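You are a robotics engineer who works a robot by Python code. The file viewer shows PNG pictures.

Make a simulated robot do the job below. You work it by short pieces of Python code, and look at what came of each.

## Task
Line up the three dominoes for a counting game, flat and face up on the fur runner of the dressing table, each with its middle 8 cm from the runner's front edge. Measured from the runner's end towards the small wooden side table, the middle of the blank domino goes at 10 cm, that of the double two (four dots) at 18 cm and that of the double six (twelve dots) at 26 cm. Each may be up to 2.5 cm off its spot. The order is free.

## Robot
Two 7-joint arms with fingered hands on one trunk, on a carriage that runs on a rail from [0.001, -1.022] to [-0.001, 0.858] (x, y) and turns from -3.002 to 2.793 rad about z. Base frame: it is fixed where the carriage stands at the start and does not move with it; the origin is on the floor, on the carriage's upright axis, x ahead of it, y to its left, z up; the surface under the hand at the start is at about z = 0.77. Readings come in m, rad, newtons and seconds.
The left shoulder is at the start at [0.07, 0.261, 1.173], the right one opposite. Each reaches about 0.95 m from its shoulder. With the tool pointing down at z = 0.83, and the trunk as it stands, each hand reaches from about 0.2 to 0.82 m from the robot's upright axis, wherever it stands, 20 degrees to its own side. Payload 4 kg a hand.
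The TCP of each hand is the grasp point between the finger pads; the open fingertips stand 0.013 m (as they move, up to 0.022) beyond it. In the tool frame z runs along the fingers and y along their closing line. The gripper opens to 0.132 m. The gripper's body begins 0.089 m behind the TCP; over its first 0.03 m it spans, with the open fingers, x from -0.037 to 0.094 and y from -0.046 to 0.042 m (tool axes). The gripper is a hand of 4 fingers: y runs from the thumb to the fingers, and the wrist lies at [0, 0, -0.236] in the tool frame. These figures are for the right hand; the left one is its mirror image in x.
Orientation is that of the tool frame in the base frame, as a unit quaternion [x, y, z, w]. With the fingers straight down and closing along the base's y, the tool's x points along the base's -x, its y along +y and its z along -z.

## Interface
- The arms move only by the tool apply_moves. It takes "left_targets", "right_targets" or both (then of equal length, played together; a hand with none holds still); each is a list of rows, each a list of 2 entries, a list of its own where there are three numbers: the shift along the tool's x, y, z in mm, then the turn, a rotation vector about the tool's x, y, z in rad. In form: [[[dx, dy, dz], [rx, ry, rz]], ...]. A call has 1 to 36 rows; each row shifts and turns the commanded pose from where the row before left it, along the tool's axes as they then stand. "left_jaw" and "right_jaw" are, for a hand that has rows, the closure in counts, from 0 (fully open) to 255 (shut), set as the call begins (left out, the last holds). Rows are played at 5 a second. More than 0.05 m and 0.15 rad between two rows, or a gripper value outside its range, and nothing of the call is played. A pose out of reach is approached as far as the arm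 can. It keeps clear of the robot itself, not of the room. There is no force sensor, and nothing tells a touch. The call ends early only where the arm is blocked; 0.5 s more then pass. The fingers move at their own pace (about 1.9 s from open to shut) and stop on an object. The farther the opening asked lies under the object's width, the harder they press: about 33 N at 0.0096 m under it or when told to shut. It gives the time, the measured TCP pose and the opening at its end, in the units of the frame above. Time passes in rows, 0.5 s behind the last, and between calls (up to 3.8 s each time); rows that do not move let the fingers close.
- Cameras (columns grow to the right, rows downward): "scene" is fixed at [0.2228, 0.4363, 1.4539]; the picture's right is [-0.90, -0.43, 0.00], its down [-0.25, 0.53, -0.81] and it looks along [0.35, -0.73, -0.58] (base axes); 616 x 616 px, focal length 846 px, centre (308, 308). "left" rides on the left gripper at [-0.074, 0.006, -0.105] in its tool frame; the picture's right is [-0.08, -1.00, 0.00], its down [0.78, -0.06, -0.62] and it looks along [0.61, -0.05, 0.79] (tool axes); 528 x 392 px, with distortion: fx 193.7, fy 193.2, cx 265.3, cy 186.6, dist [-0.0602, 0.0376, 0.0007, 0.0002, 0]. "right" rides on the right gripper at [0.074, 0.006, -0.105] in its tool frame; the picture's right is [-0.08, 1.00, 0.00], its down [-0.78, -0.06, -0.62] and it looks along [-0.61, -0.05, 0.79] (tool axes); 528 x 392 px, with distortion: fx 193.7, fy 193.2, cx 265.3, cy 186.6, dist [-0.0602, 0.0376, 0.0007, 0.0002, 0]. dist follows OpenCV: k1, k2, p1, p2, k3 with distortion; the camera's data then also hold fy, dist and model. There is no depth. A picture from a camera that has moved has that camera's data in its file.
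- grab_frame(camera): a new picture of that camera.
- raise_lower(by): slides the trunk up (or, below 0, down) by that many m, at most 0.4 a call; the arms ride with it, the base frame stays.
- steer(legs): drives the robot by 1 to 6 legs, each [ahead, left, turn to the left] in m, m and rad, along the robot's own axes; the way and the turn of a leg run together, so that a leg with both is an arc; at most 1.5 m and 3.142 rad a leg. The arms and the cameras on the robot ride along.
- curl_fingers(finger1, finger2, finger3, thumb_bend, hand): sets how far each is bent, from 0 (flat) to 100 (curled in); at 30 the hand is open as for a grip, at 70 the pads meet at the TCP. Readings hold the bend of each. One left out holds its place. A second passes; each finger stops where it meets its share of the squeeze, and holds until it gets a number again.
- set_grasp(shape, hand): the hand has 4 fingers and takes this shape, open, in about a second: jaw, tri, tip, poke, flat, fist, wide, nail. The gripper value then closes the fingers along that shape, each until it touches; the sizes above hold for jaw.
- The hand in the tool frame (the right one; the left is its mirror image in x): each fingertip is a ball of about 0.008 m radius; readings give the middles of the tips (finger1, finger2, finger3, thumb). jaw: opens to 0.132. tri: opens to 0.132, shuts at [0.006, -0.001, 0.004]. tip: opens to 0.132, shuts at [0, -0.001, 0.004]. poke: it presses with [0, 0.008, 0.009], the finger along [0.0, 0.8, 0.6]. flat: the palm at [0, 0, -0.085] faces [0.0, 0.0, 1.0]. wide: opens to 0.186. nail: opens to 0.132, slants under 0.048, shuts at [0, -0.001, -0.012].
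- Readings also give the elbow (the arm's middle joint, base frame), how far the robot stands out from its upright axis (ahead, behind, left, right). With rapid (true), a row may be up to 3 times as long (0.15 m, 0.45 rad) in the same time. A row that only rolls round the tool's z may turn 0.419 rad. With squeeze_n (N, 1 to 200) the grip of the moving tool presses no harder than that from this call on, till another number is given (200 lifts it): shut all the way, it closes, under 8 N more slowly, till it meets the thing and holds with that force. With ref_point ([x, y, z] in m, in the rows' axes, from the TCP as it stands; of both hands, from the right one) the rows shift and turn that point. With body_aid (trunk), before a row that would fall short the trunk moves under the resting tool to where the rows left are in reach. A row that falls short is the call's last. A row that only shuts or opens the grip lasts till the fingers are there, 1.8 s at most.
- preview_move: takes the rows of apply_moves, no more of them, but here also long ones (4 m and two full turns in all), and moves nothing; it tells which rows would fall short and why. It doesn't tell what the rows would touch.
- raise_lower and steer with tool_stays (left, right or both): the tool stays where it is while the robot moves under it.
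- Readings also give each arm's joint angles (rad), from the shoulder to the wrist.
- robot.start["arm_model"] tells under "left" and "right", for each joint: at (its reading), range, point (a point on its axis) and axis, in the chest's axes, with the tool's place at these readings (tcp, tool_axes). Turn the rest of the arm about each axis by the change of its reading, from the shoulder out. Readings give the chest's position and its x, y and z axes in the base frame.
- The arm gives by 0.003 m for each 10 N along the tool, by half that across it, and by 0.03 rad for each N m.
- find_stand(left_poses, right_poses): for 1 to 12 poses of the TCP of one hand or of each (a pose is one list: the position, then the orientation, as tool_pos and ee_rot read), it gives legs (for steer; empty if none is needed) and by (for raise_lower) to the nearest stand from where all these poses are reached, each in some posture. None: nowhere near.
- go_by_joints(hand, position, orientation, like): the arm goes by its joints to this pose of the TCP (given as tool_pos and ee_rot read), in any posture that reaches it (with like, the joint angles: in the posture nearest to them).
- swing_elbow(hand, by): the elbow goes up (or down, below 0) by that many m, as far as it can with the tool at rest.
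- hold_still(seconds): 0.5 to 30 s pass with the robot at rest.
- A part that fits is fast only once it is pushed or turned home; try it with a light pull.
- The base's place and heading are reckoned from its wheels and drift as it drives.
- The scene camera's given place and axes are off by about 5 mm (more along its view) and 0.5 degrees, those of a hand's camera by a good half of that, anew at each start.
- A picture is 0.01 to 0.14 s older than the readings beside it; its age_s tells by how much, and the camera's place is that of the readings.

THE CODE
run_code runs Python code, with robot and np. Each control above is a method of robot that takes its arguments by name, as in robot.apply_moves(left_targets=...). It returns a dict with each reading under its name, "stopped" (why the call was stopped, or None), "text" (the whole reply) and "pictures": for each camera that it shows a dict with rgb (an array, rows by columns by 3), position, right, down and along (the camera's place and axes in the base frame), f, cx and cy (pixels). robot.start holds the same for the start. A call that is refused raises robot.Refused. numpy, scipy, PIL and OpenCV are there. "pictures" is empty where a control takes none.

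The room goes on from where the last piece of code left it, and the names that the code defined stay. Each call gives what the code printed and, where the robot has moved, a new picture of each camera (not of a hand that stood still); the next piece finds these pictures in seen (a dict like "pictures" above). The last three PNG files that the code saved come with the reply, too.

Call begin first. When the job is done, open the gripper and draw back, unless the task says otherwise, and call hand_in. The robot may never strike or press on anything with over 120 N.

Request:
begin()

```text
The code runs in /workdir/runs/start0.
time: 0.0
left_tool_pos: [0.6595, 0.1176, 1.0605]
left_ee_rot: [0.0, 1.0, 0.0, 0.0]
left_finger_gap: 0.132
left_shape: jaw
left_bend: [30.0, 30.0, 30.0, 30.0]
left_fingertips: [[-0.023, 0.0737, 0.0049], [0.0007, 0.0743, 0.0051], [0.023, 0.0738, 0.005], [-0.0005, -0.0759, 0.0044]]
left_joint angles: [1.501, 0.286, -1.094, 1.424, 1.426, -2.011, 2.658]
left_elbow: [0.4369, 0.3388, 1.1604]
right_tool_pos: [0.5105, -0.3141, 0.957]
right_ee_rot: [0.001, 1.0, 0.001, 0.0]
right_finger_gap: 0.1322
right_shape: jaw
right_bend: [30.0, 30.0, 30.0, 30.0]
right_fingertips: [[0.0229, 0.0737, 0.004], [-0.0002, 0.0741, 0.0056], [-0.0234, 0.0742, 0.0052], [-0.0008, -0.0746, 0.0042]]
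right_joint angles: [0.993, 0.906, -0.792, 2.176, 1.442, -2.009, -0.466]
right_elbow: [0.288, -0.5372, 1.057]
trunk travel left (down, up): [-0.65, 0.29]
robot x, y, heading: [0.0007, 0.0006, -0.002]
stands out: [0.76, 0.219, 1.068, 1.232]
chest position: [0.0005, 0.0002, 1.1717]
chest axes: [[1.0, 0.0, 0.0], [0.0, 1.0, 0.0], [0.0, 0.0, 1.0]]
at 0 s; pictures: scene, right, left
```

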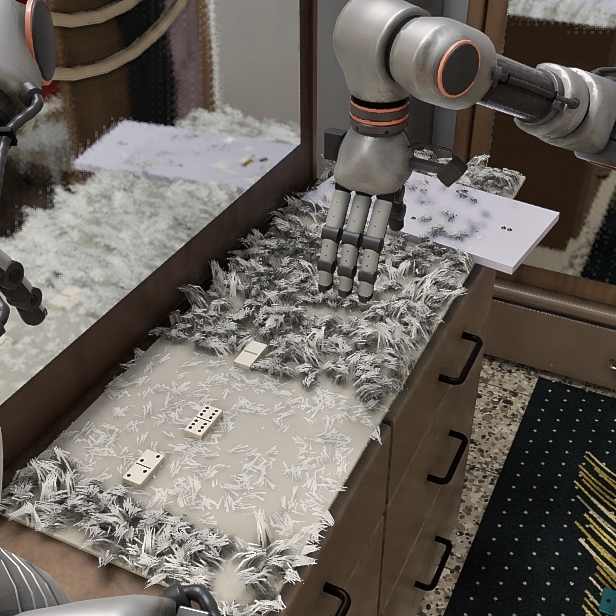

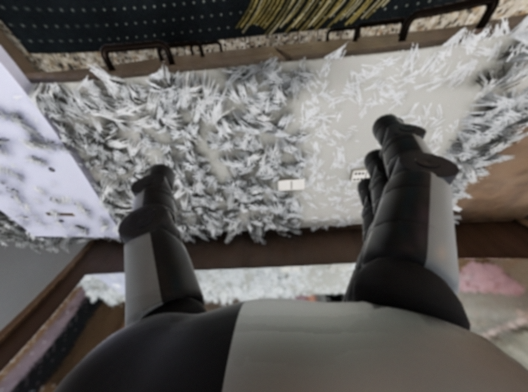

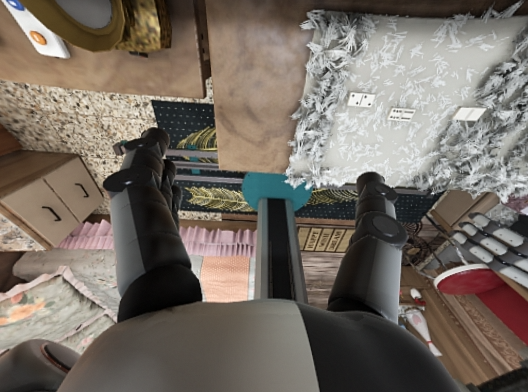

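```python
import cv2, json
from PIL import Image
from scipy.spatial.transform import Rotation as R
st=robot.start
print(st.keys())
for k,p in st['pictures'].items():
    print(k,{a:(b if a!='rgb' else b.shape) for a,b in p.items()})
print(json.dumps(st['arm_model'],default=lambda o:o.tolist()))
def save(rgb,name,scale=2,crop=None):
    im=Image.fromarray(rgb)
    if crop: im=im.crop(crop)
    im=im.resize((int(im.width*scale),int(im.height*scale)),Image.LANCZOS); im.save(name)
P0=st['pictures']
save(P0['scene']['rgb'],'s.png',2)
save(P0['left']['rgb'],'l.png',2.5)
save(P0['right']['rgb'],'r.png',2.5)
```

```text
dict_keys(['stopped', 'text', 'time', 'left_tool_pos', 'left_ee_rot', 'left_finger_gap', 'left_shape', 'left_bend', 'left_fingertips', 'left_joint angles', 'left_elbow', 'right_tool_pos', 'right_ee_rot', 'right_finger_gap', 'right_shape', 'right_bend', 'right_fingertips', 'right_joint angles', 'right_elbow', 'trunk travel left (down, up)', 'robot x, y, heading', 'stands out', 'chest position', 'chest axes', 'pictures', 'arm_model'])
scene {'position': array([0.2228, 0.4363, 1.4539]), 'right': array([-0.9038, -0.428 ,  0.    ]), 'down': array([-0.2499,  0.5278, -0.8118]), 'along': array([ 0.3474, -0.7337, -0.5839]), 'f': 846.2, 'cx': 308.0, 'cy': 308.0, 'age_s': 0.123, 'rgb': (616, 616, 3)}
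right {'position': array([ 0.4367, -0.3088,  1.0619]), 'right': array([0.0754, 0.9972, 0.001 ]), 'down': array([ 0.7846, -0.06  ,  0.6172]), 'along': array([ 0.6155, -0.0458, -0.7868]), 'f': 193.7, 'cx': 265.3, 'cy': 186.6, 'fy': 193.2, 'dist': array([-0.0602,  0.0376,  0.0007,  0.0002,  0.    ]), 'model': 'radial', 'age_s': 0.052, 'rgb': (392, 528, 3)}
left {'position': array([0.7337, 0.1236, 1.1676]), 'right': array([ 7.79e-02, -9.97e-01, -7.00e-04]), 'down': array([-0.7856, -0.0619,  0.6156]), 'along': array([-0.6137, -0.0474, -0.7881]), 'f': 193.7, 'cx': 265.3, 'cy': 186.6, 'fy': 193.2, 'dist': array([-0.0602,  0.0376,  0.0007,  0.0002,  0.    ]), 'model': 'radial', 'age_s': 0.043, 'rgb': (392, 528, 3)}
{"left": {"at": [1.50029, 0.28693, -1.09415, 1.42367, 1.42524, -2.0101, 2.65866], "range": [[-1.15192, 2.96706], [-0.40143, 2.56563], [-2.56563, 2.56563], [0.03491, 2.51327], [-2.86234, 2.86234], [-2.00713, 2.00713], [-3.00197, 3.00197]], "point": [[0.07, 0.1879, 0.0], [0.07, 0.261, 0.0], [0.177, 0.2926, -0.0076], [0.4353, 0.3398, -0.0114], [0.5081, 0.2677, 0.0294], [0.6599, 0.1177, 0.125], [0.6599, 0.1177, 0.07]], "axis": [[0.0, -1.0, 0.0], [0.0705, 0.0, 0.9975], [-0.9567, -0.283, 0.0677], [0.0668, -0.44, -0.8955], [-0.4204, 0.8016, -0.4252], [-0.8856, -0.4644, 0.0], [0.0001, -0.0001, 1.0]], "slides": [false, false, false, false, false, false, false], "tcp": [0.6599, 0.1177, -0.1114], "tool_axes": [[-1.0, 0.0, 0.0001], [0.0, 1.0, 0.0001], [-0.0001, 0.0001, -1.0]]}, "right": {"at": [0.99309, 0.90583, -0.79151, 2.1759, 1.44217, -2.00922, -0.46618], "range": [[-1.15192, 2.96706], [-0.40143, 2.56563], [-2.56563, 2.56563], [0.03491, 2.51327], [-2.86234, 2.86234], [-2.00713, 2.00713], [-3.00197, 3.00197]], "point": [[0.07, -0.188, 0.0], [0.07, -0.2611, 0.0], [0.1278, -0.349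, -0.0377], [0.2893, -0.5405, -0.1167], [0.3609, -0.4674, -0.0755], [0.5102, -0.3149, 0.0199], [0.5102, -0.3149, -0.0351]], "axis": [[0.0, -1.0, 0.0], [-0.5461, 0.0, -0.8377], [0.5169, -0.7869, -0.337], [-0.0748, -0.4337, 0.898], [0.4072, 0.8087, 0.4245], [0.8931, -0.4498, 0.0], [0.0, 0.0, -1.0]], "slides": [false, false, false, false, false, false, false], "tcp": [0.5102, -0.3149, -0.2164], "tool_axes": [[-1.0, 0.0003, 0.0], [0.0003, 1.0, 0.0], [0.0, 0.0, -1.0]]}}
at 0 s; pictures: s.png, l.png, r.png
```

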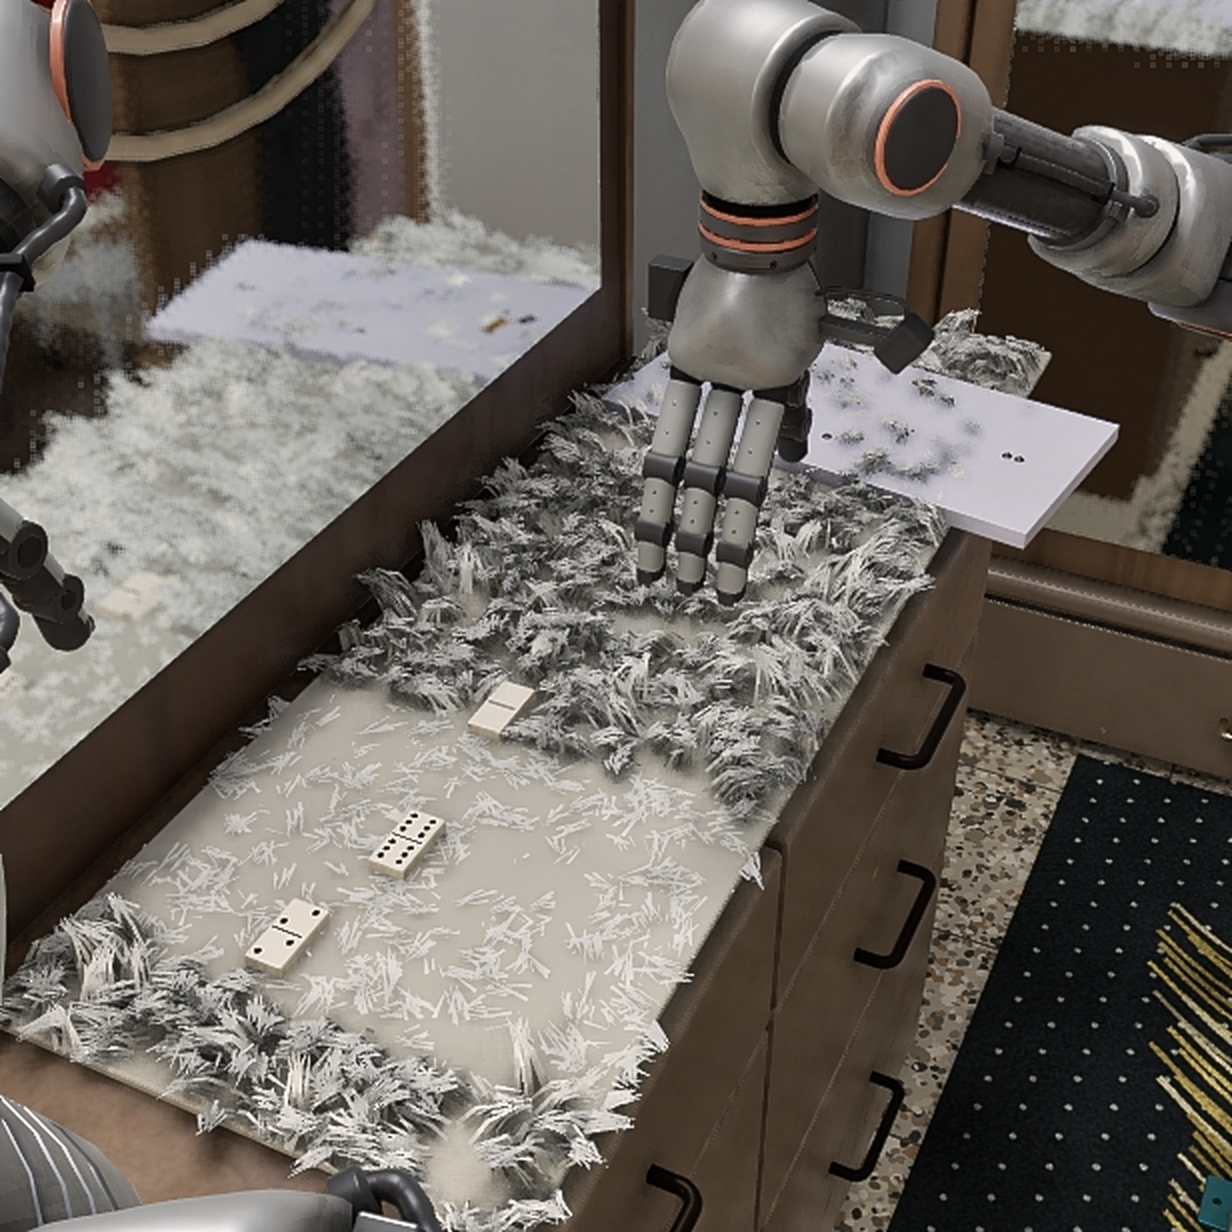

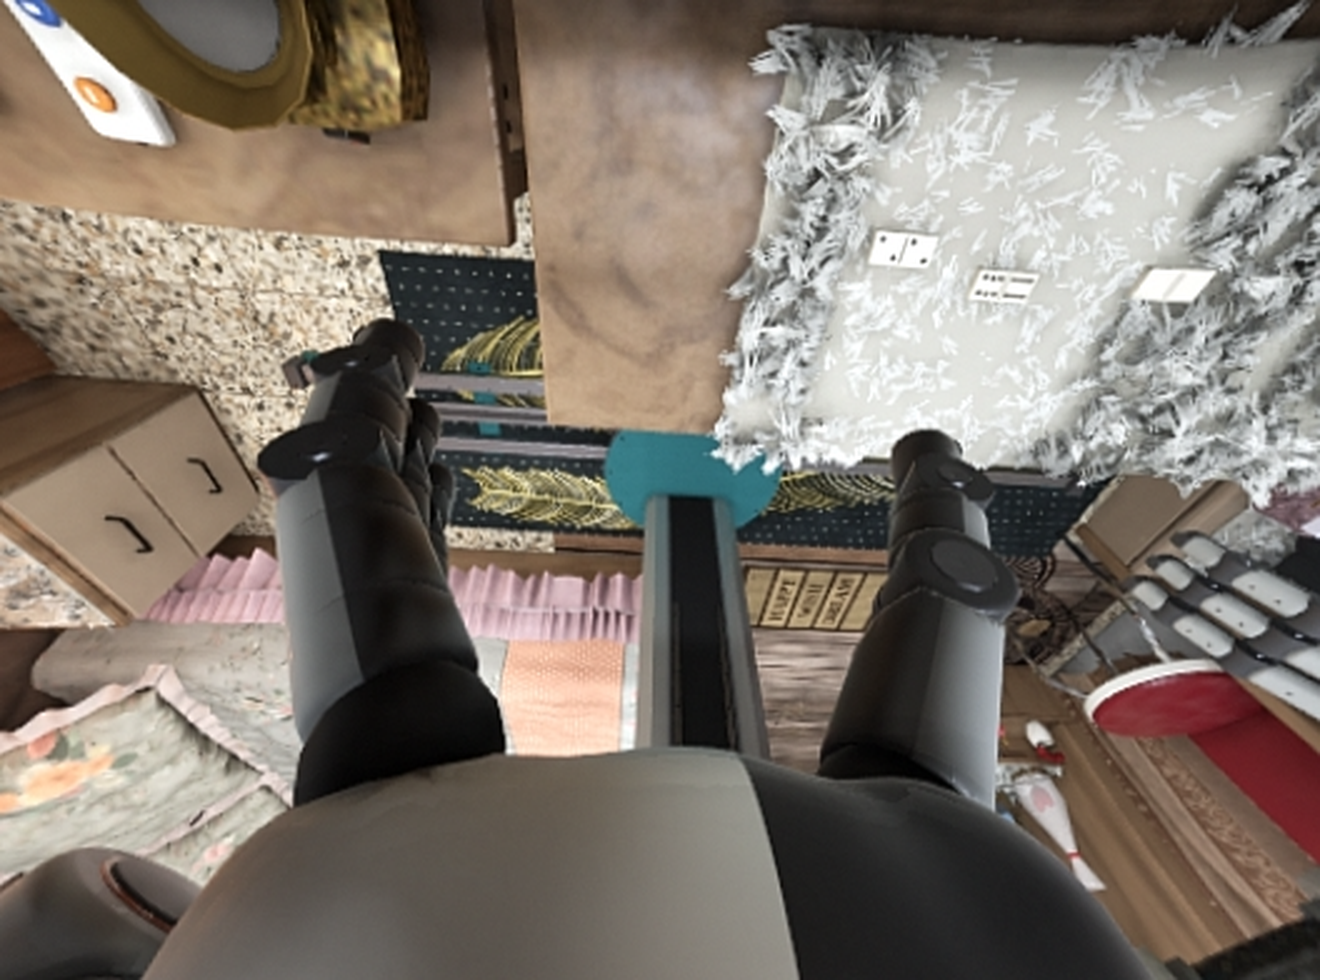

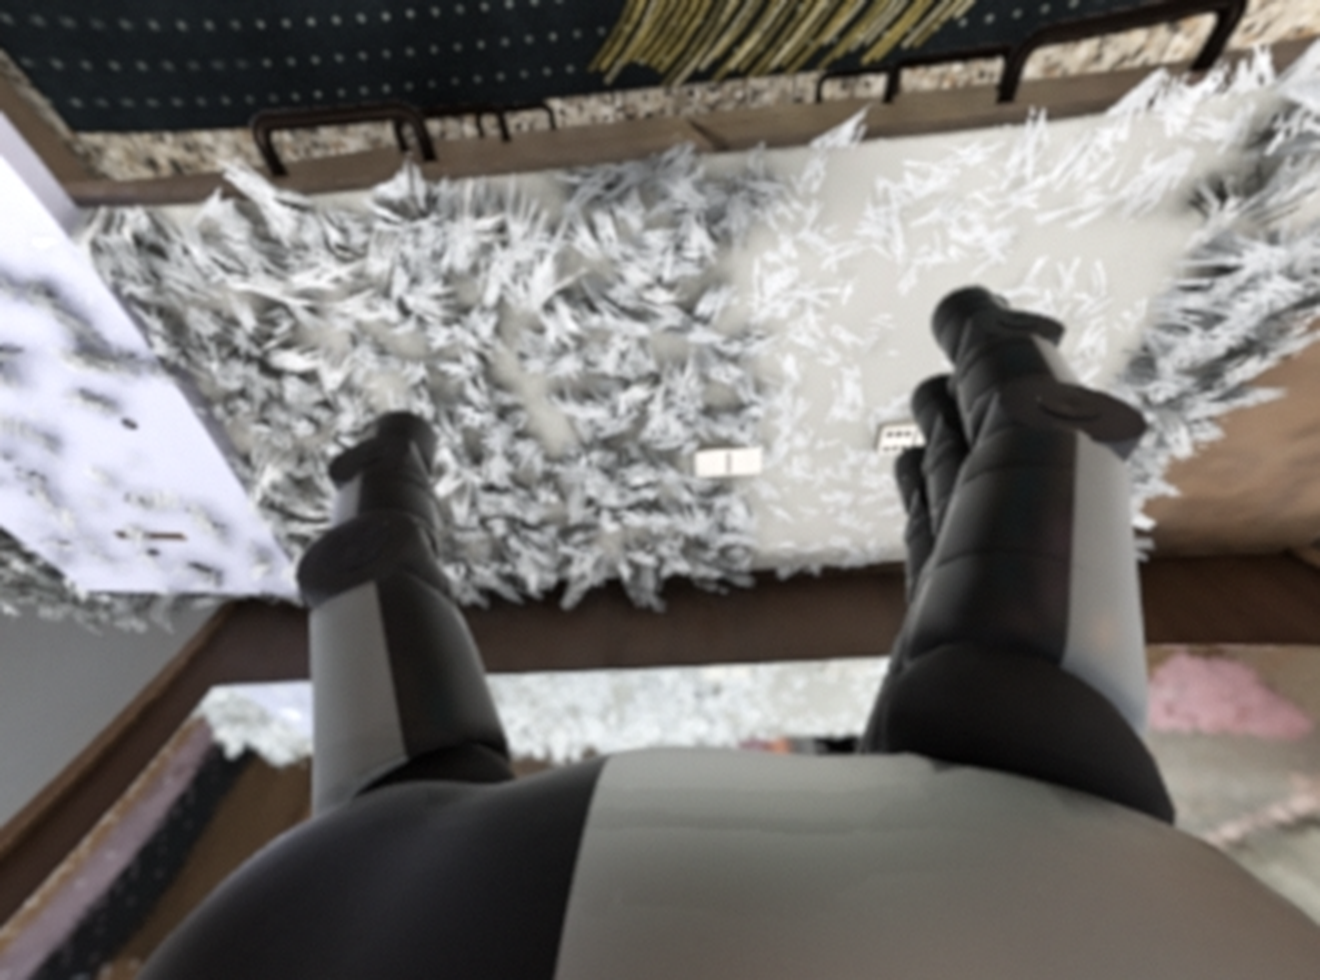

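```python
def ray(p,u,v):
    if 'dist' in p and p.get('dist') is not None:
        K=np.array([[p['f'],0,p['cx']],[0,p['fy'],p['cy']],[0,0,1]])
        xy=cv2.undistortPoints(np.array([[[u,v]]],float),K,np.array(p['dist'],float)).ravel()
    else:
        xy=np.array([(u-p['cx'])/p['f'],(v-p['cy'])/p['f']])
    d=np.array(p['along'])+xy[0]*np.array(p['right'])+xy[1]*np.array(p['down'])
    return np.array(p['position']),d/np.linalg.norm(d)
def onz(p,u,v,z):
    o,d=ray(p,u,v); return o+d*(z-o[2])/d[2]
def tri(obs):
    A=np.zeros((3,3));b=np.zeros(3);rs=[]
    for p,u,v in obs:
        o,d=ray(p,u,v);M=np.eye(3)-np.outer(d,d);A+=M;b+=M@o;rs.append((o,M))
    x=np.linalg.solve(A,b)
    return x,[round(float(np.linalg.norm(M@(x-o))),4) for o,M in rs]
def proj(p,X):
    X=np.atleast_2d(X)-np.array(p['position'])
    c=np.stack([X@p['right'],X@p['down'],X@p['along']],1)
    if 'dist' in p and p.get('dist') is not None:
        K=np.array([[p['f'],0,p['cx']],[0,p['fy'],p['cy']],[0,0,1]])
        return cv2.projectPoints(c,np.zeros(3),np.zeros(3),K,np.array(p['dist'],float))[0].reshape(-1,2)
    return np.stack([p['cx']+p['f']*c[:,0]/c[:,2],p['cy']+p['f']*c[:,1]/c[:,2]],1)
np.set_printoptions(precision=4,suppress=True)
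S,L,Rr=P0['scene'],P0['left'],P0['right']
print('two',tri([(S,288/2,932/2),(L,903/2.5,249/2.5)]))
print('six',tri([(S,407/2,842/2),(L,1003/2.5,286/2.5)]))
print('blank',tri([(S,502/2,706/2),(L,1175/2.5,285/2.5),(Rr,728/2.5,463/2.5)]))
def ortho(p,z,x0=0.25,x1=0.8,y0=-0.5,y1=0.3,res=0.00066):
    xs=np.arange(x1,x0,-res);ys=np.arange(y1,y0,-res)
    X,Y=np.meshgrid(xs,ys,indexing='ij')
    uv=proj(p,np.stack([X.ravel(),Y.ravel(),np.full(X.size,z)],1)).reshape(X.shape+(2,)).astype(np.float32)
    im=cv2.remap(p['rgb'],uv[...,0],uv[...,1],cv2.INTER_CUBIC)
    im=np.ascontiguousarray(im)
    g=0.05 if (x1-x0)>0.2 else 0.01
    for x in np.arange(np.ceil(x0/g)*g,x1,g):
        r=int(round((x1-x)/res)); cv2.line(im,(0,r),(12,r),(255,0,0),1); cv2.putText(im,'%.2f'%x,(14,r+4),0,0.4,(255,0,0),1)
        for y in np.arange(np.ceil(y0/g)*g,y1,g):
            c=int(round((y1-y)/res)); cv2.drawMarker(im,(c,r),(255,0,0),0,5,1)
    for y in np.arange(np.ceil(y0/g)*g,y1,g):
        c=int(round((y1-y)/res)); cv2.putText(im,'%.2f'%y,(c-15,12),0,0.4,(255,0,0),1)
    return im
for k in P0: Image.fromarray(ortho(P0[k],0.775)).save('o_'+k+'.png')
```

```text
two (array([ 0.6568, -0.0655,  0.7831]), [0.0015, 0.0015])
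six (array([ 0.6366, -0.1565,  0.7807]), [0.0005, 0.0005])
blank (array([ 0.6464, -0.2802,  0.7898]), [0.0049, 0.0025, 0.0031])
at 0 s; pictures: o_scene.png, o_right.png, o_left.png
```

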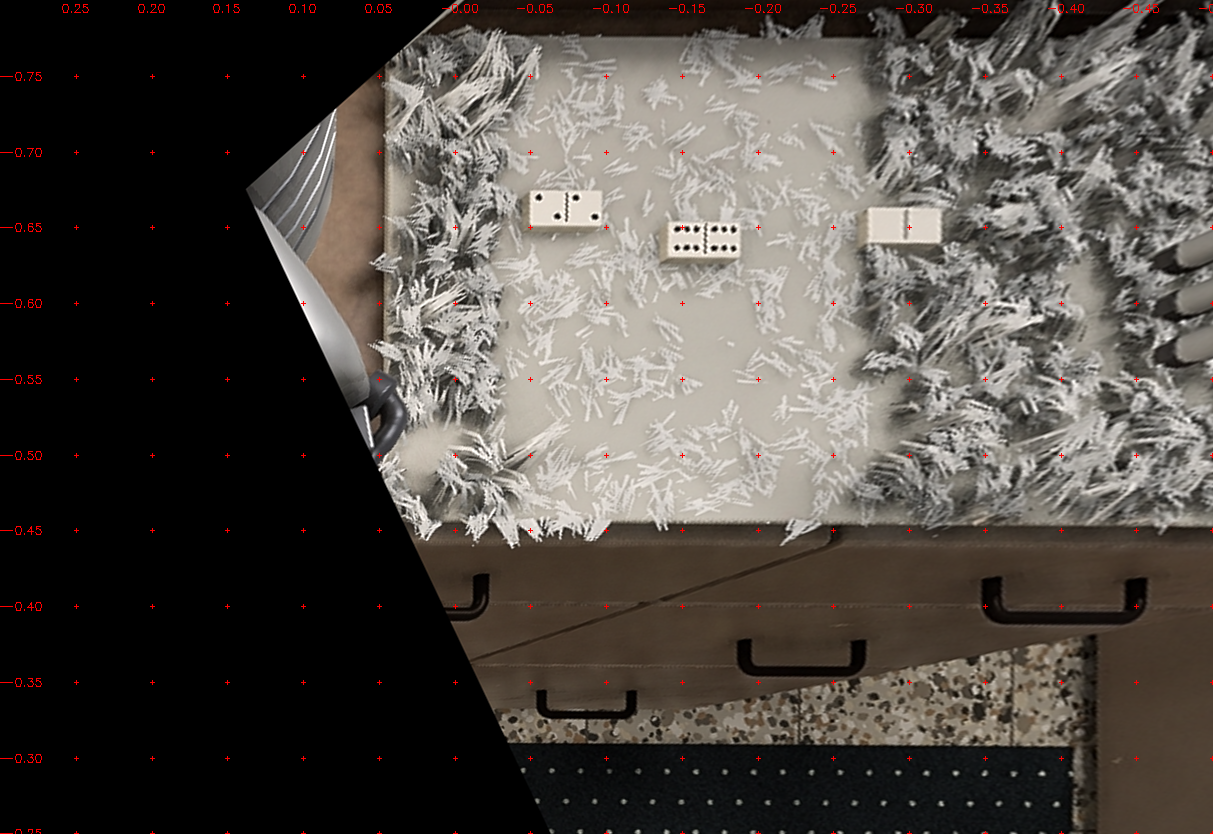

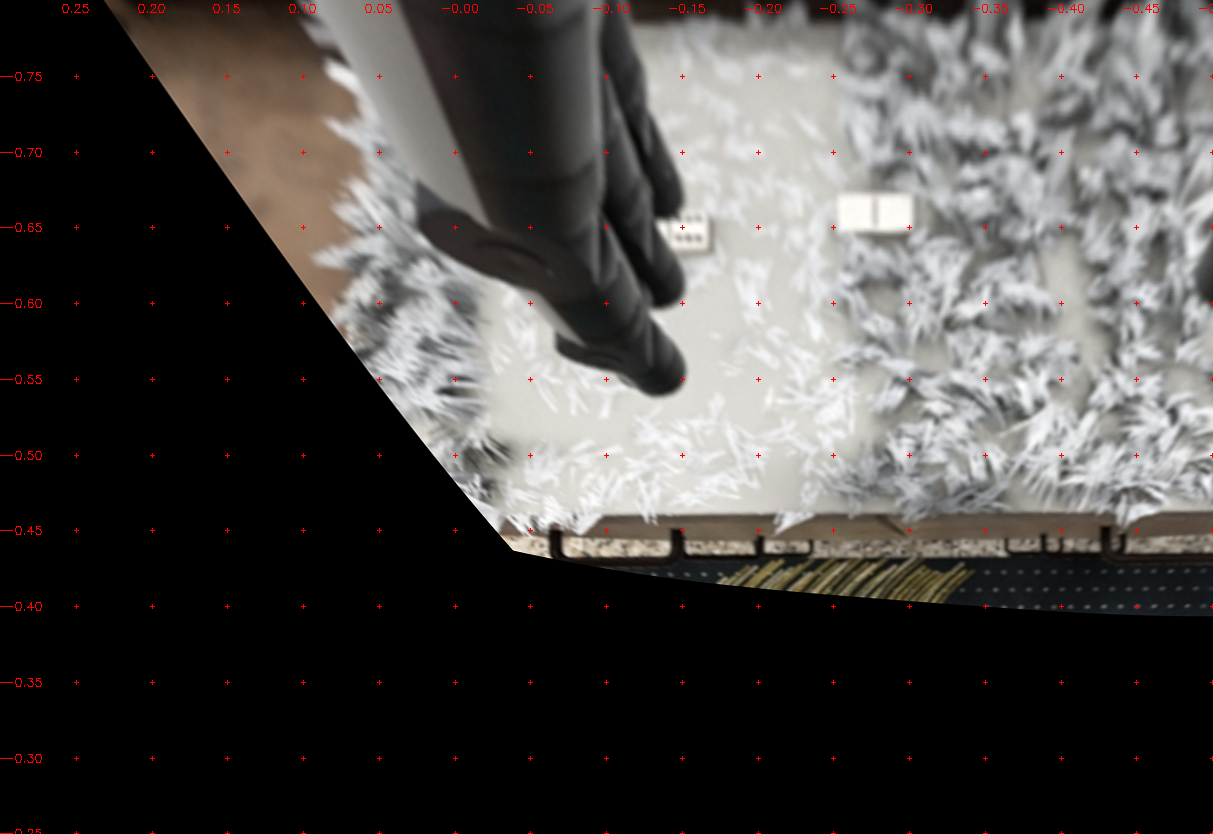

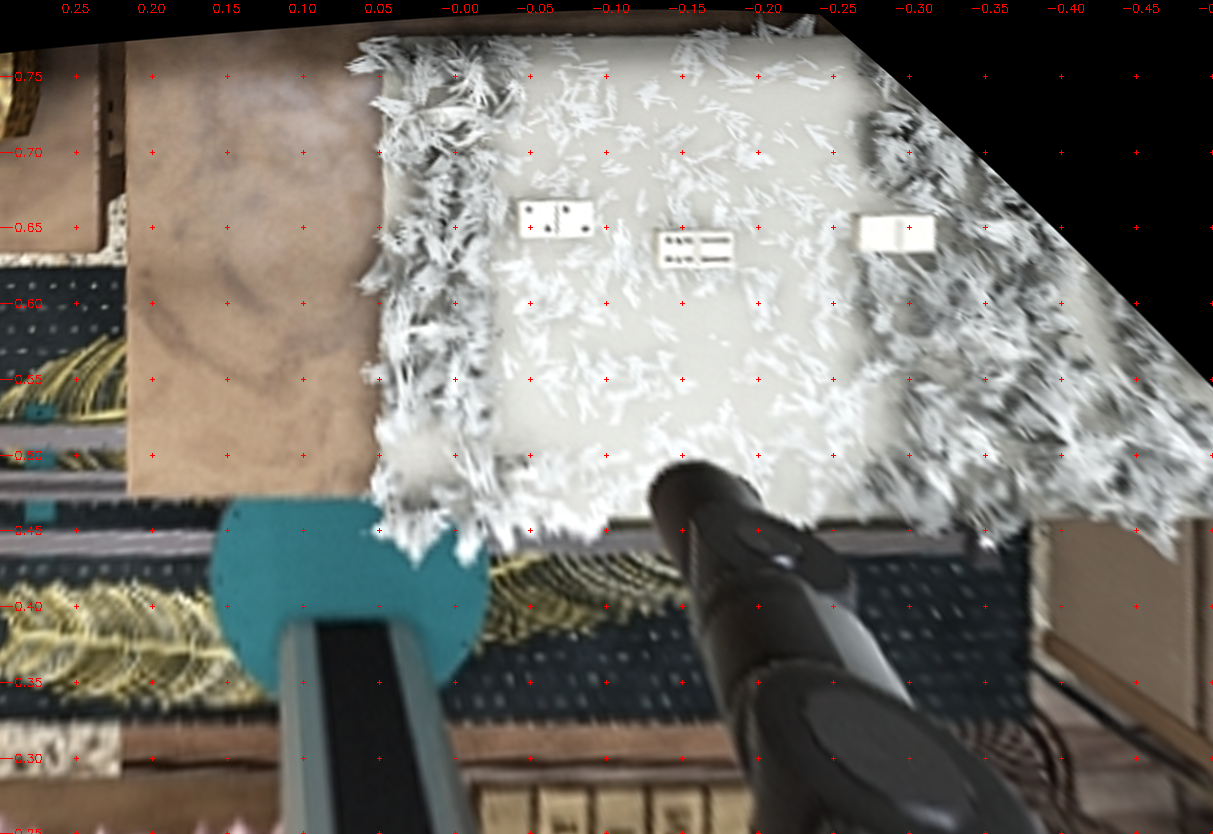

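```python
last=st
def pose(h,r=None):
    r=r or last
    return np.array(r[h+'_tool_pos']),R.from_quat(r[h+'_ee_rot'])
def rows_between(p0,R0,p1,R1,step=0.03,astep=0.12,n=None):
    rv=(R0.inv()*R1).as_rotvec()
    if n is None: n=max(1,int(np.ceil(max(np.linalg.norm(p1-p0)/step,np.linalg.norm(rv)/astep))))
    rows=[];Rc=R0
    for i in range(n):
        d=Rc.inv().apply((p1-p0)/n)*1000
        rows.append([d.tolist(),(rv/n).tolist()]);Rc=Rc*R.from_rotvec(rv/n)
    return rows
def show(r,h):
    print('t',r['time'],'stopped',r['stopped'],'pos',r[h+'_tool_pos'],'rot',r[h+'_ee_rot'],'gap',r[h+'_finger_gap'])
    print('  tips',r[h+'_fingertips'],'bend',r[h+'_bend'],'q',r[h+'_joint angles'],'elbow',r[h+'_elbow'])
cmd={h:pose(h) for h in('left','right')}
def move(h,p1,R1=None,step=0.03,astep=0.12,jaw=None,extra=0,fromcmd=True,**kw):
    global last
    p0,R0=cmd[h] if fromcmd else pose(h)
    p1=np.array(p1,float); R1=R0 if R1 is None else R1
    rows=rows_between(p0,R0,p1,R1,step,astep)+[[[0,0,0],[0,0,0]]]*extra
    a={h+'_targets':rows}
    if jaw is not None:a[h+'_jaw']=jaw
    last=robot.apply_moves(**a,**kw)
    cmd[h]=(p1,R1) if not last['stopped'] else pose(h)
    show(last,h);return last
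def down(yaw): return R.from_euler('z',yaw)*R.from_quat([0,1,0,0])
RG=down(np.pi/2)
print(RG.as_matrix())
p0,R0=cmd['right']
pts=[[0.65,-0.285,0.90],[0.65,-0.285,0.78],[0.65,-0.285,0.86],[0.537,-0.052,0.86],[0.537,-0.052,0.78],[0.657,-0.066,0.86],[0.657,-0.066,0.78],[0.537,-0.212,0.86],[0.537,-0.212,0.78]]
rows=[];
for p in pts:
    rows+=rows_between(p0,R0,np.array(p),RG,n=1);p0,R0=np.array(p),RG
print(robot.preview_move(right_targets=rows)['text'])
last=robot.set_grasp(shape='nail',hand='right');print(last['text'])
```

```text
[[-0. -1.  0.]
 [-1.  0.  0.]
 [-0.  0. -1.]]
every row is in reach
right fingertips at the last pose, as now bent (base frame): [[0.463, -0.236, 0.774], [0.463, -0.213, 0.774], [0.462, -0.19, 0.774], [0.612, -0.213, 0.775]]
time: 0.9
left_tool_pos: [0.6595, 0.1177, 1.0605]
left_ee_rot: [0.0, 1.0, 0.0, 0.0]
left_finger_gap: 0.132
left_shape: jaw
left_bend: [30.0, 30.0, 30.0, 30.0]
left_fingertips: [[-0.023, 0.0737, 0.0049], [0.0007, 0.0743, 0.0051], [0.023, 0.0738, 0.005], [-0.0005, -0.0759, 0.0044]]
left_joint angles: [1.501, 0.286, -1.094, 1.424, 1.426, -2.011, 2.658]
left_elbow: [0.4369, 0.3388, 1.1604]
right_tool_pos: [0.5105, -0.3142, 0.957]
right_ee_rot: [0.001, 1.0, 0.001, 0.0]
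right_finger_gap: 0.1323
right_shape: nail
right_bend: [4.0, 30.0, 4.0, 26.0]
right_fingertips: [[0.0233, 0.0991, -0.0091], [-0.0002, 0.0741, 0.0056], [-0.0231, 0.099, -0.0084], [0.0, -0.0762, 0.0039]]
right_joint angles: [0.993, 0.906, -0.791, 2.176, 1.442, -2.009, -0.466]
right_elbow: [0.288, -0.5372, 1.057]
trunk travel left (down, up): [-0.65, 0.29]
robot x, y, heading: [0.0007, 0.0006, -0.002]
stands out: [0.76, 0.218, 1.068, 1.232]
chest position: [0.0005, 0.0002, 1.1717]
chest axes: [[1.0, 0.0, 0.0], [0.0, 1.0, 0.0], [0.0, 0.0, 1.0]]
at 1 s; pictures: scene
```

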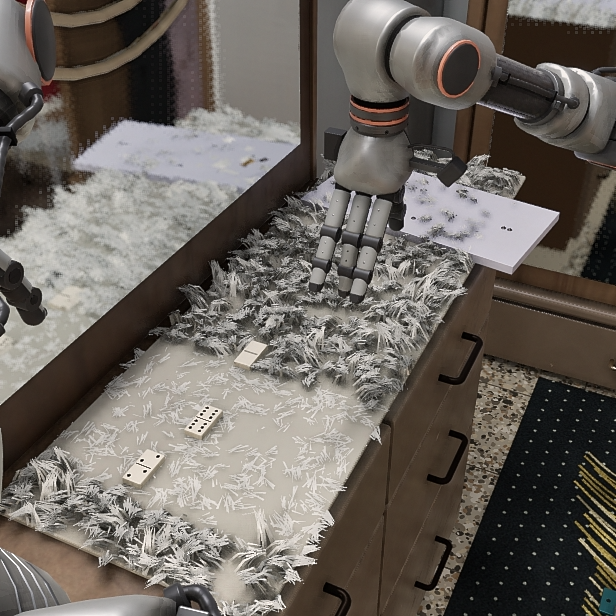

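```python
views=[]
r=move('right',[0.60,-0.29,0.92],RG,jaw=150)
views.append(r['pictures']['right'])
save(r['pictures']['right']['rgb'],'r.png',2.5)
```

```text
t 4.1 stopped None pos [0.5992, -0.2896, 0.9207] rot [0.708, -0.706, 0.002, 0.002] gap 0.0535
  tips [[0.0231, 0.1015, -0.0121], [0.0005, 0.0355, -0.0073], [-0.0234, 0.1026, -0.0112], [0.0, -0.0369, -0.0082]] bend [1.0, 56.0, 1.0, 42.0] q [1.283, 0.808, -1.232, 1.847, 1.412, -1.751, -2.154] elbow [0.3385, -0.5108, 1.1067]
Traceback (most recent call last):
  File "code4", line 4, in <module>
    views.append(r['pictures']['right'])
                 ~~~~~~~~~~~~~^^^^^^^^^
KeyError: 'right'
at 4 s; pictures: scene, right
```

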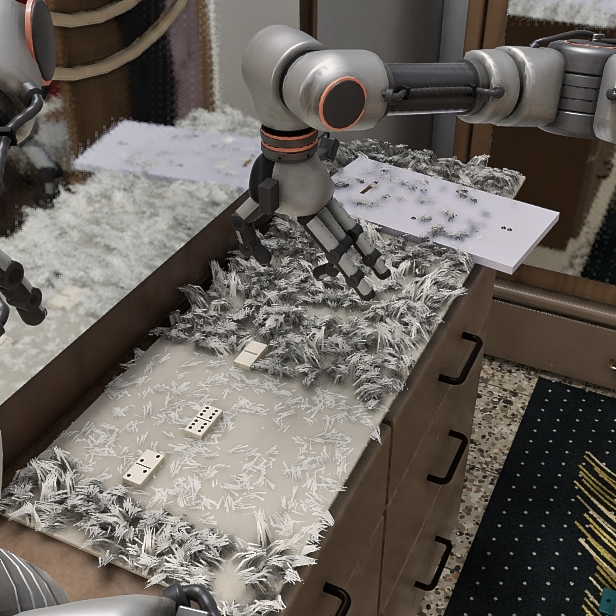

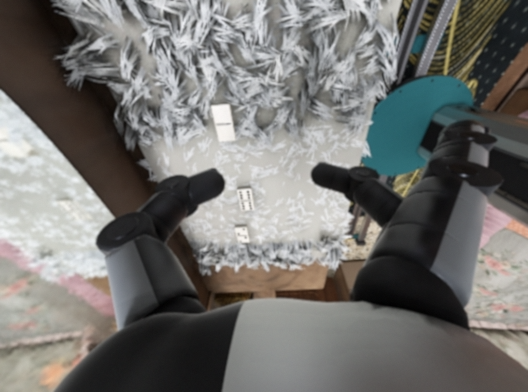

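```python
def grab(c):
    return robot.grab_frame(camera=c)['pictures'][c]
views=[grab('right')]
move('right',[0.65,-0.29,0.85],jaw=185,extra=2); views.append(grab('right'))
move('right',[0.65,-0.22,0.85],extra=2); views.append(grab('right'))
move('right',[0.64,-0.157,0.85],extra=2); views.append(grab('right'))
for i in (1,2,3): save(views[i]['rgb'],'v%d.png'%i,2.5)
```

```text
t 5.5 stopped None pos [0.6486, -0.291, 0.849] rot [0.707, -0.707, 0.0, 0.002] gap 0.0353
  tips [[0.0231, 0.1015, -0.0121], [-0.0006, 0.0249, -0.0116], [-0.0234, 0.1026, -0.0112], [0.0001, -0.0276, -0.0128]] bend [2.0, 65.0, 2.0, 46.0] q [1.229, 0.695, -1.306, 1.59, 1.307, -1.62, -2.286] elbow [0.3633, -0.4764, 1.0797]
t 6.6 stopped None pos [0.6498, -0.2208, 0.8506] rot [-0.706, 0.708, -0.003, -0.002] gap 0.0366
  tips [[0.0231, 0.1015, -0.0121], [-0.0002, 0.026, -0.012], [-0.0234, 0.1026, -0.0112], [0.0012, -0.0281, -0.0121]] bend [2.0, 63.0, 2.0, 46.0] q [1.236, 0.569, -1.316, 1.581, 1.286, -1.646, -2.175] elbow [0.3859, -0.4368, 1.0709]
t 7.8 stopped None pos [0.6389, -0.1583, 0.8486] rot [-0.706, 0.708, -0.003, -0.002] gap 0.0366
  tips [[0.0231, 0.1015, -0.0121], [-0.0002, 0.026, -0.012], [-0.0234, 0.1026, -0.0112], [0.0012, -0.0281, -0.0121]] bend [2.0, 63.0, 2.0, 46.0] q [1.248, 0.471, -1.347, 1.597, 1.283, -1.655, -2.058] elbow [0.3983, -0.403, 1.0683]
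at 8 s; pictures: scene, right, v1.png, v2.png, v3.png
```

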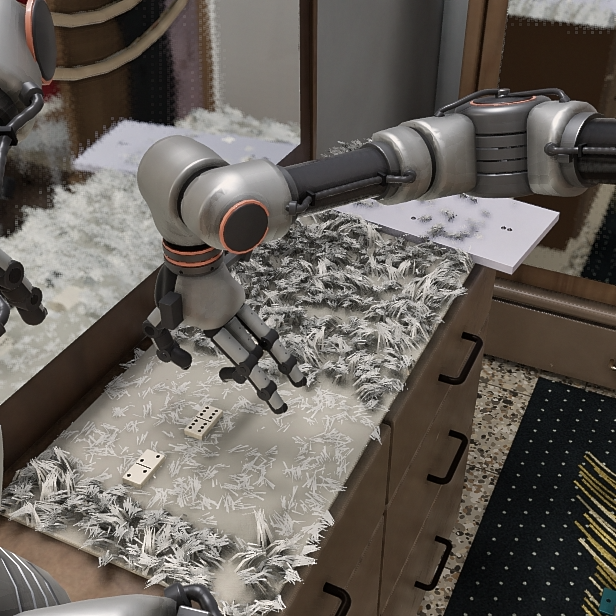

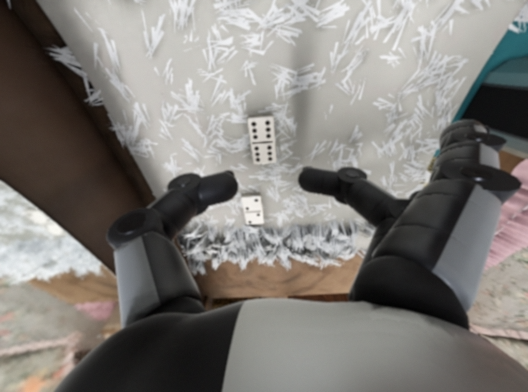

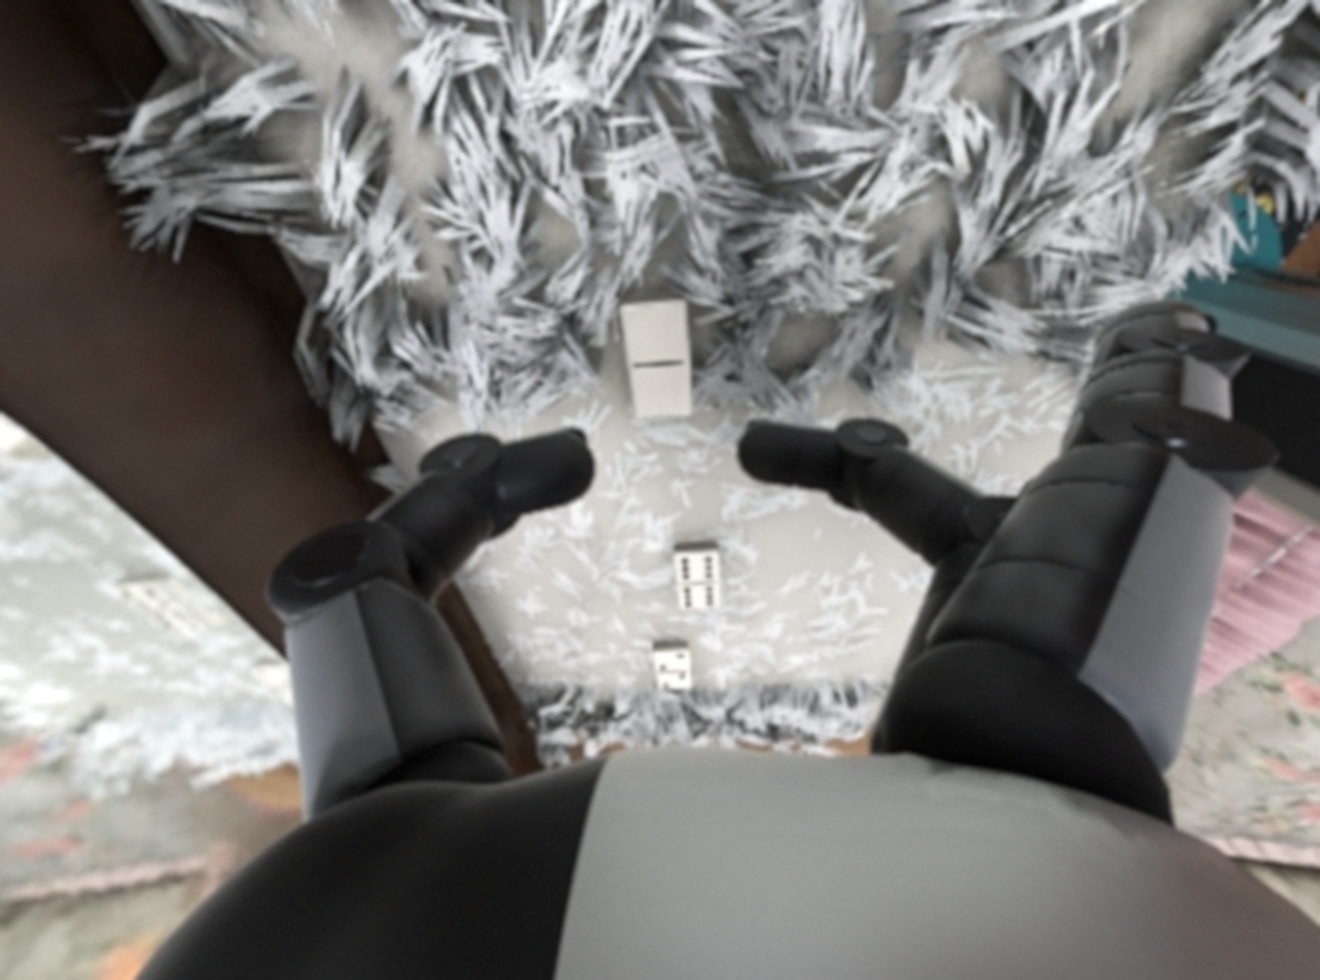

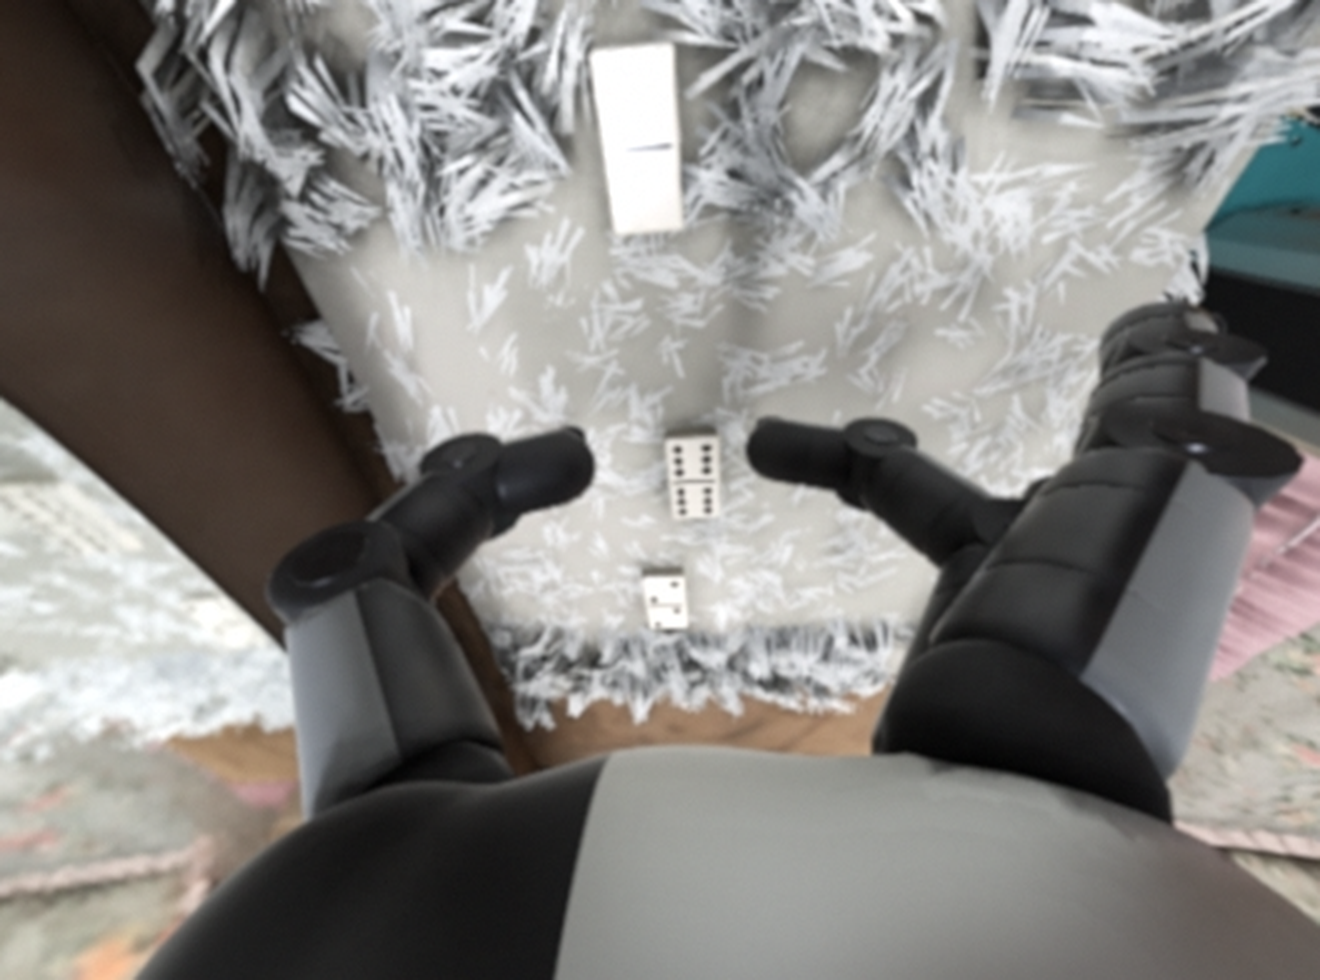

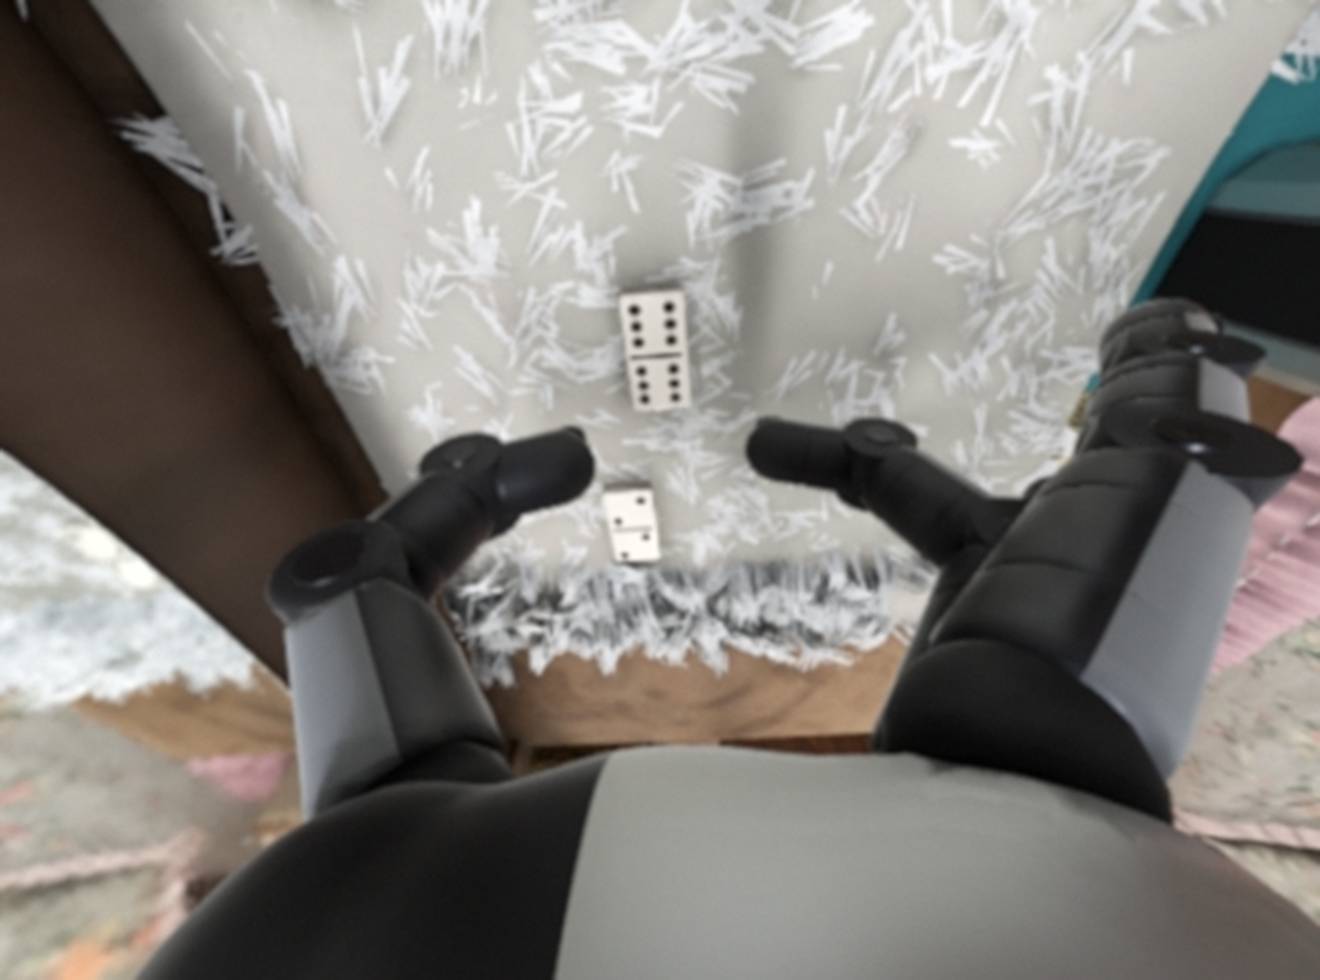

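```python
k=2.5
def px(u,v): return ((u+0.5)/k-0.5,(v+0.5)/k-0.5)
V=views
obs={'blank':[(V[0],222.5,123),(V[1],*px(658,363)),(V[2],*px(647,147))],
'six':[(V[1],*px(698,582)),(V[2],*px(694,481)),(V[3],*px(656,356))],
'two':[(V[2],*px(666,605)),(V[3],*px(633,530))]}
for n,o in obs.items(): print(n,tri(o))
for v in V: print(v['position'],v['along'],v['age_s'])
# corners
for n,v,cs in [('blank',V[1],[(621,305),(687,299),(691,414),(636,417)]),('six',V[3],[(619,293),(684,290),(690,406),(635,410)])]:
    for z in (0.775,0.78,0.785):
        c=np.array([onz(v,*px(*q),z) for q in cs]);print(n,z,c.mean(0),np.linalg.norm(c-np.roll(c,1,0),axis=1))
p,Rm=pose('right')
for t in last['right_fingertips']: print(t,(proj(V[3],p+Rm.apply(t))+0.5)*2.5-0.5)
# feature matching for the surface height
sift=cv2.SIFT_create()
def match(a,b,z0=0.775):
    kw=dict(x0=0.45,x1=0.78,y0=-0.3,y1=0.0,res=0.0006)
    def o(p):
        xs=np.arange(kw['x1'],kw['x0'],-kw['res']);ys=np.arange(kw['y1'],kw['y0'],-kw['res'])
        X,Y=np.meshgrid(xs,ys,indexing='ij')
        uv=proj(p,np.stack([X.ravel(),Y.ravel(),np.full(X.size,z0)],1)).reshape(X.shape+(2,)).astype(np.float32)
        return cv2.cvtColor(cv2.remap(p['rgb'],uv[...,0],uv[...,1],cv2.INTER_CUBIC),cv2.COLOR_RGB2GRAY),uv
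    (A,ua),(B,ub)=o(a),o(b)
    s=cv2.SIFT_create(contrastThreshold=0.01)
    ka,da=s.detectAndCompute(A,None);kb,db=s.detectAndCompute(B,None)
    out=[]
    for m,n in cv2.BFMatcher().knnMatch(da,db,k=2):
        if m.distance<0.7*n.distance:
            pa,pb=ka[m.queryIdx].pt,kb[m.trainIdx].pt
            if np.hypot(pa[0]-pb[0],pa[1]-pb[1])>40: continue
            f=lambda u,q: cv2.getRectSubPix(np.ascontiguousarray(u[...,0]),(1,1),q)[0,0].item()
            g=lambda u,q: cv2.getRectSubPix(np.ascontiguousarray(u[...,1]),(1,1),q)[0,0].item()
            x,e=tri([(a,f(ua,pa),g(ua,pa)),(b,f(ub,pb),g(ub,pb))]);out.append([*x,e[0]])
    return np.array(out)
for a,b in [(1,2),(2,3),(1,3),(0,3)]:
    m=match(V[a],V[b]); m=m[(m[:,1]>-0.26)&(m[:,1]<-0.04)];print(a,b,len(m),np.percentile(m[:,2],[10,50,90]),np.median(m[:,3]))
```

```text
blank (array([ 0.6514, -0.2849,  0.79  ]), [0.0005, 0.0014, 0.0016])
six (array([ 0.6419, -0.1534,  0.7864]), [0.0008, 0.001, 0.0005])
two (array([ 0.6621, -0.0557,  0.7802]), [0.0001, 0.0001])
[ 0.5931 -0.3641  1.0267] [ 0.044   0.6101 -0.7911] 0.021
[ 0.6444 -0.3634  0.9555] [ 0.0479  0.6107 -0.7905] 0.025
[ 0.644  -0.2945  0.9565] [ 0.0493  0.609  -0.7917] 0.044
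[ 0.6324 -0.2305  0.9563] [ 0.0482  0.6093 -0.7914] 0.047
blank 0.775 [ 0.6532 -0.2775  0.775 ] [0.0498 0.0249 0.0504 0.024 ]
blank 0.78 [ 0.6529 -0.2799  0.78  ] [0.0484 0.0242 0.049  0.0234]
blank 0.785 [ 0.6527 -0.2823  0.785 ] [0.047  0.0235 0.0477 0.0227]
six 0.775 [ 0.6415 -0.1486  0.775 ] [0.0509 0.0242 0.05   0.0239]
six 0.78 [ 0.6413 -0.1508  0.78  ] [0.0495 0.0235 0.0486 0.0232]
six 0.785 [ 0.641  -0.1531  0.785 ] [0.0481 0.0229 0.0472 0.0226]
[0.0231, 0.1015, -0.0121] [[1125.6574  349.1943]]
[-0.0002, 0.026, -0.012] [[766.1285 457.1615]]
[-0.0234, 0.1026, -0.0112] [[1038.9034  505.4459]]
[0.0012, -0.0281, -0.0121] [[548.3843 466.4756]]
1 2 26 [0.782  0.7831 0.7919] 0.0004
2 3 49 [0.7729 0.7743 0.7824] 0.0001
1 3 7 [0.7778 0.7798 0.7876] 0.0005
0 3 6 [0.7772 0.7807 0.7871] 0.0001
at 8 s; pictures: none, as the robot has not moved
```

```python
move('right',[0.642,-0.153,0.80],step=0.015,extra=3); v=grab('right'); views.append(v)
save(v['rgb'],'r.png',5,(170,100,370,260))
s=grab('scene'); save(s['rgb'],'s.png',4,(110,300,330,500))
l=grab('left'); save(l['rgb'],'l.png',5,(320,40,528,200))
```

```text
t 9.3 stopped None pos [0.6415, -0.154, 0.8011] rot [-0.707, 0.708, -0.002, -0.003] gap 0.0366
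  tips [[0.0231, 0.1015, -0.0121], [-0.0002, 0.026, -0.012], [-0.0234, 0.1026, -0.0112], [0.0012, -0.0281, -0.0121]] bend [2.0, 63.0, 2.0, 46.0] q [1.185, 0.445, -1.381, 1.531, 1.222, -1.578, -2.087] elbow [0.3966, -0.3919, 1.0456]
at 9 s; pictures: scene, right, r.png, s.png, l.png
```

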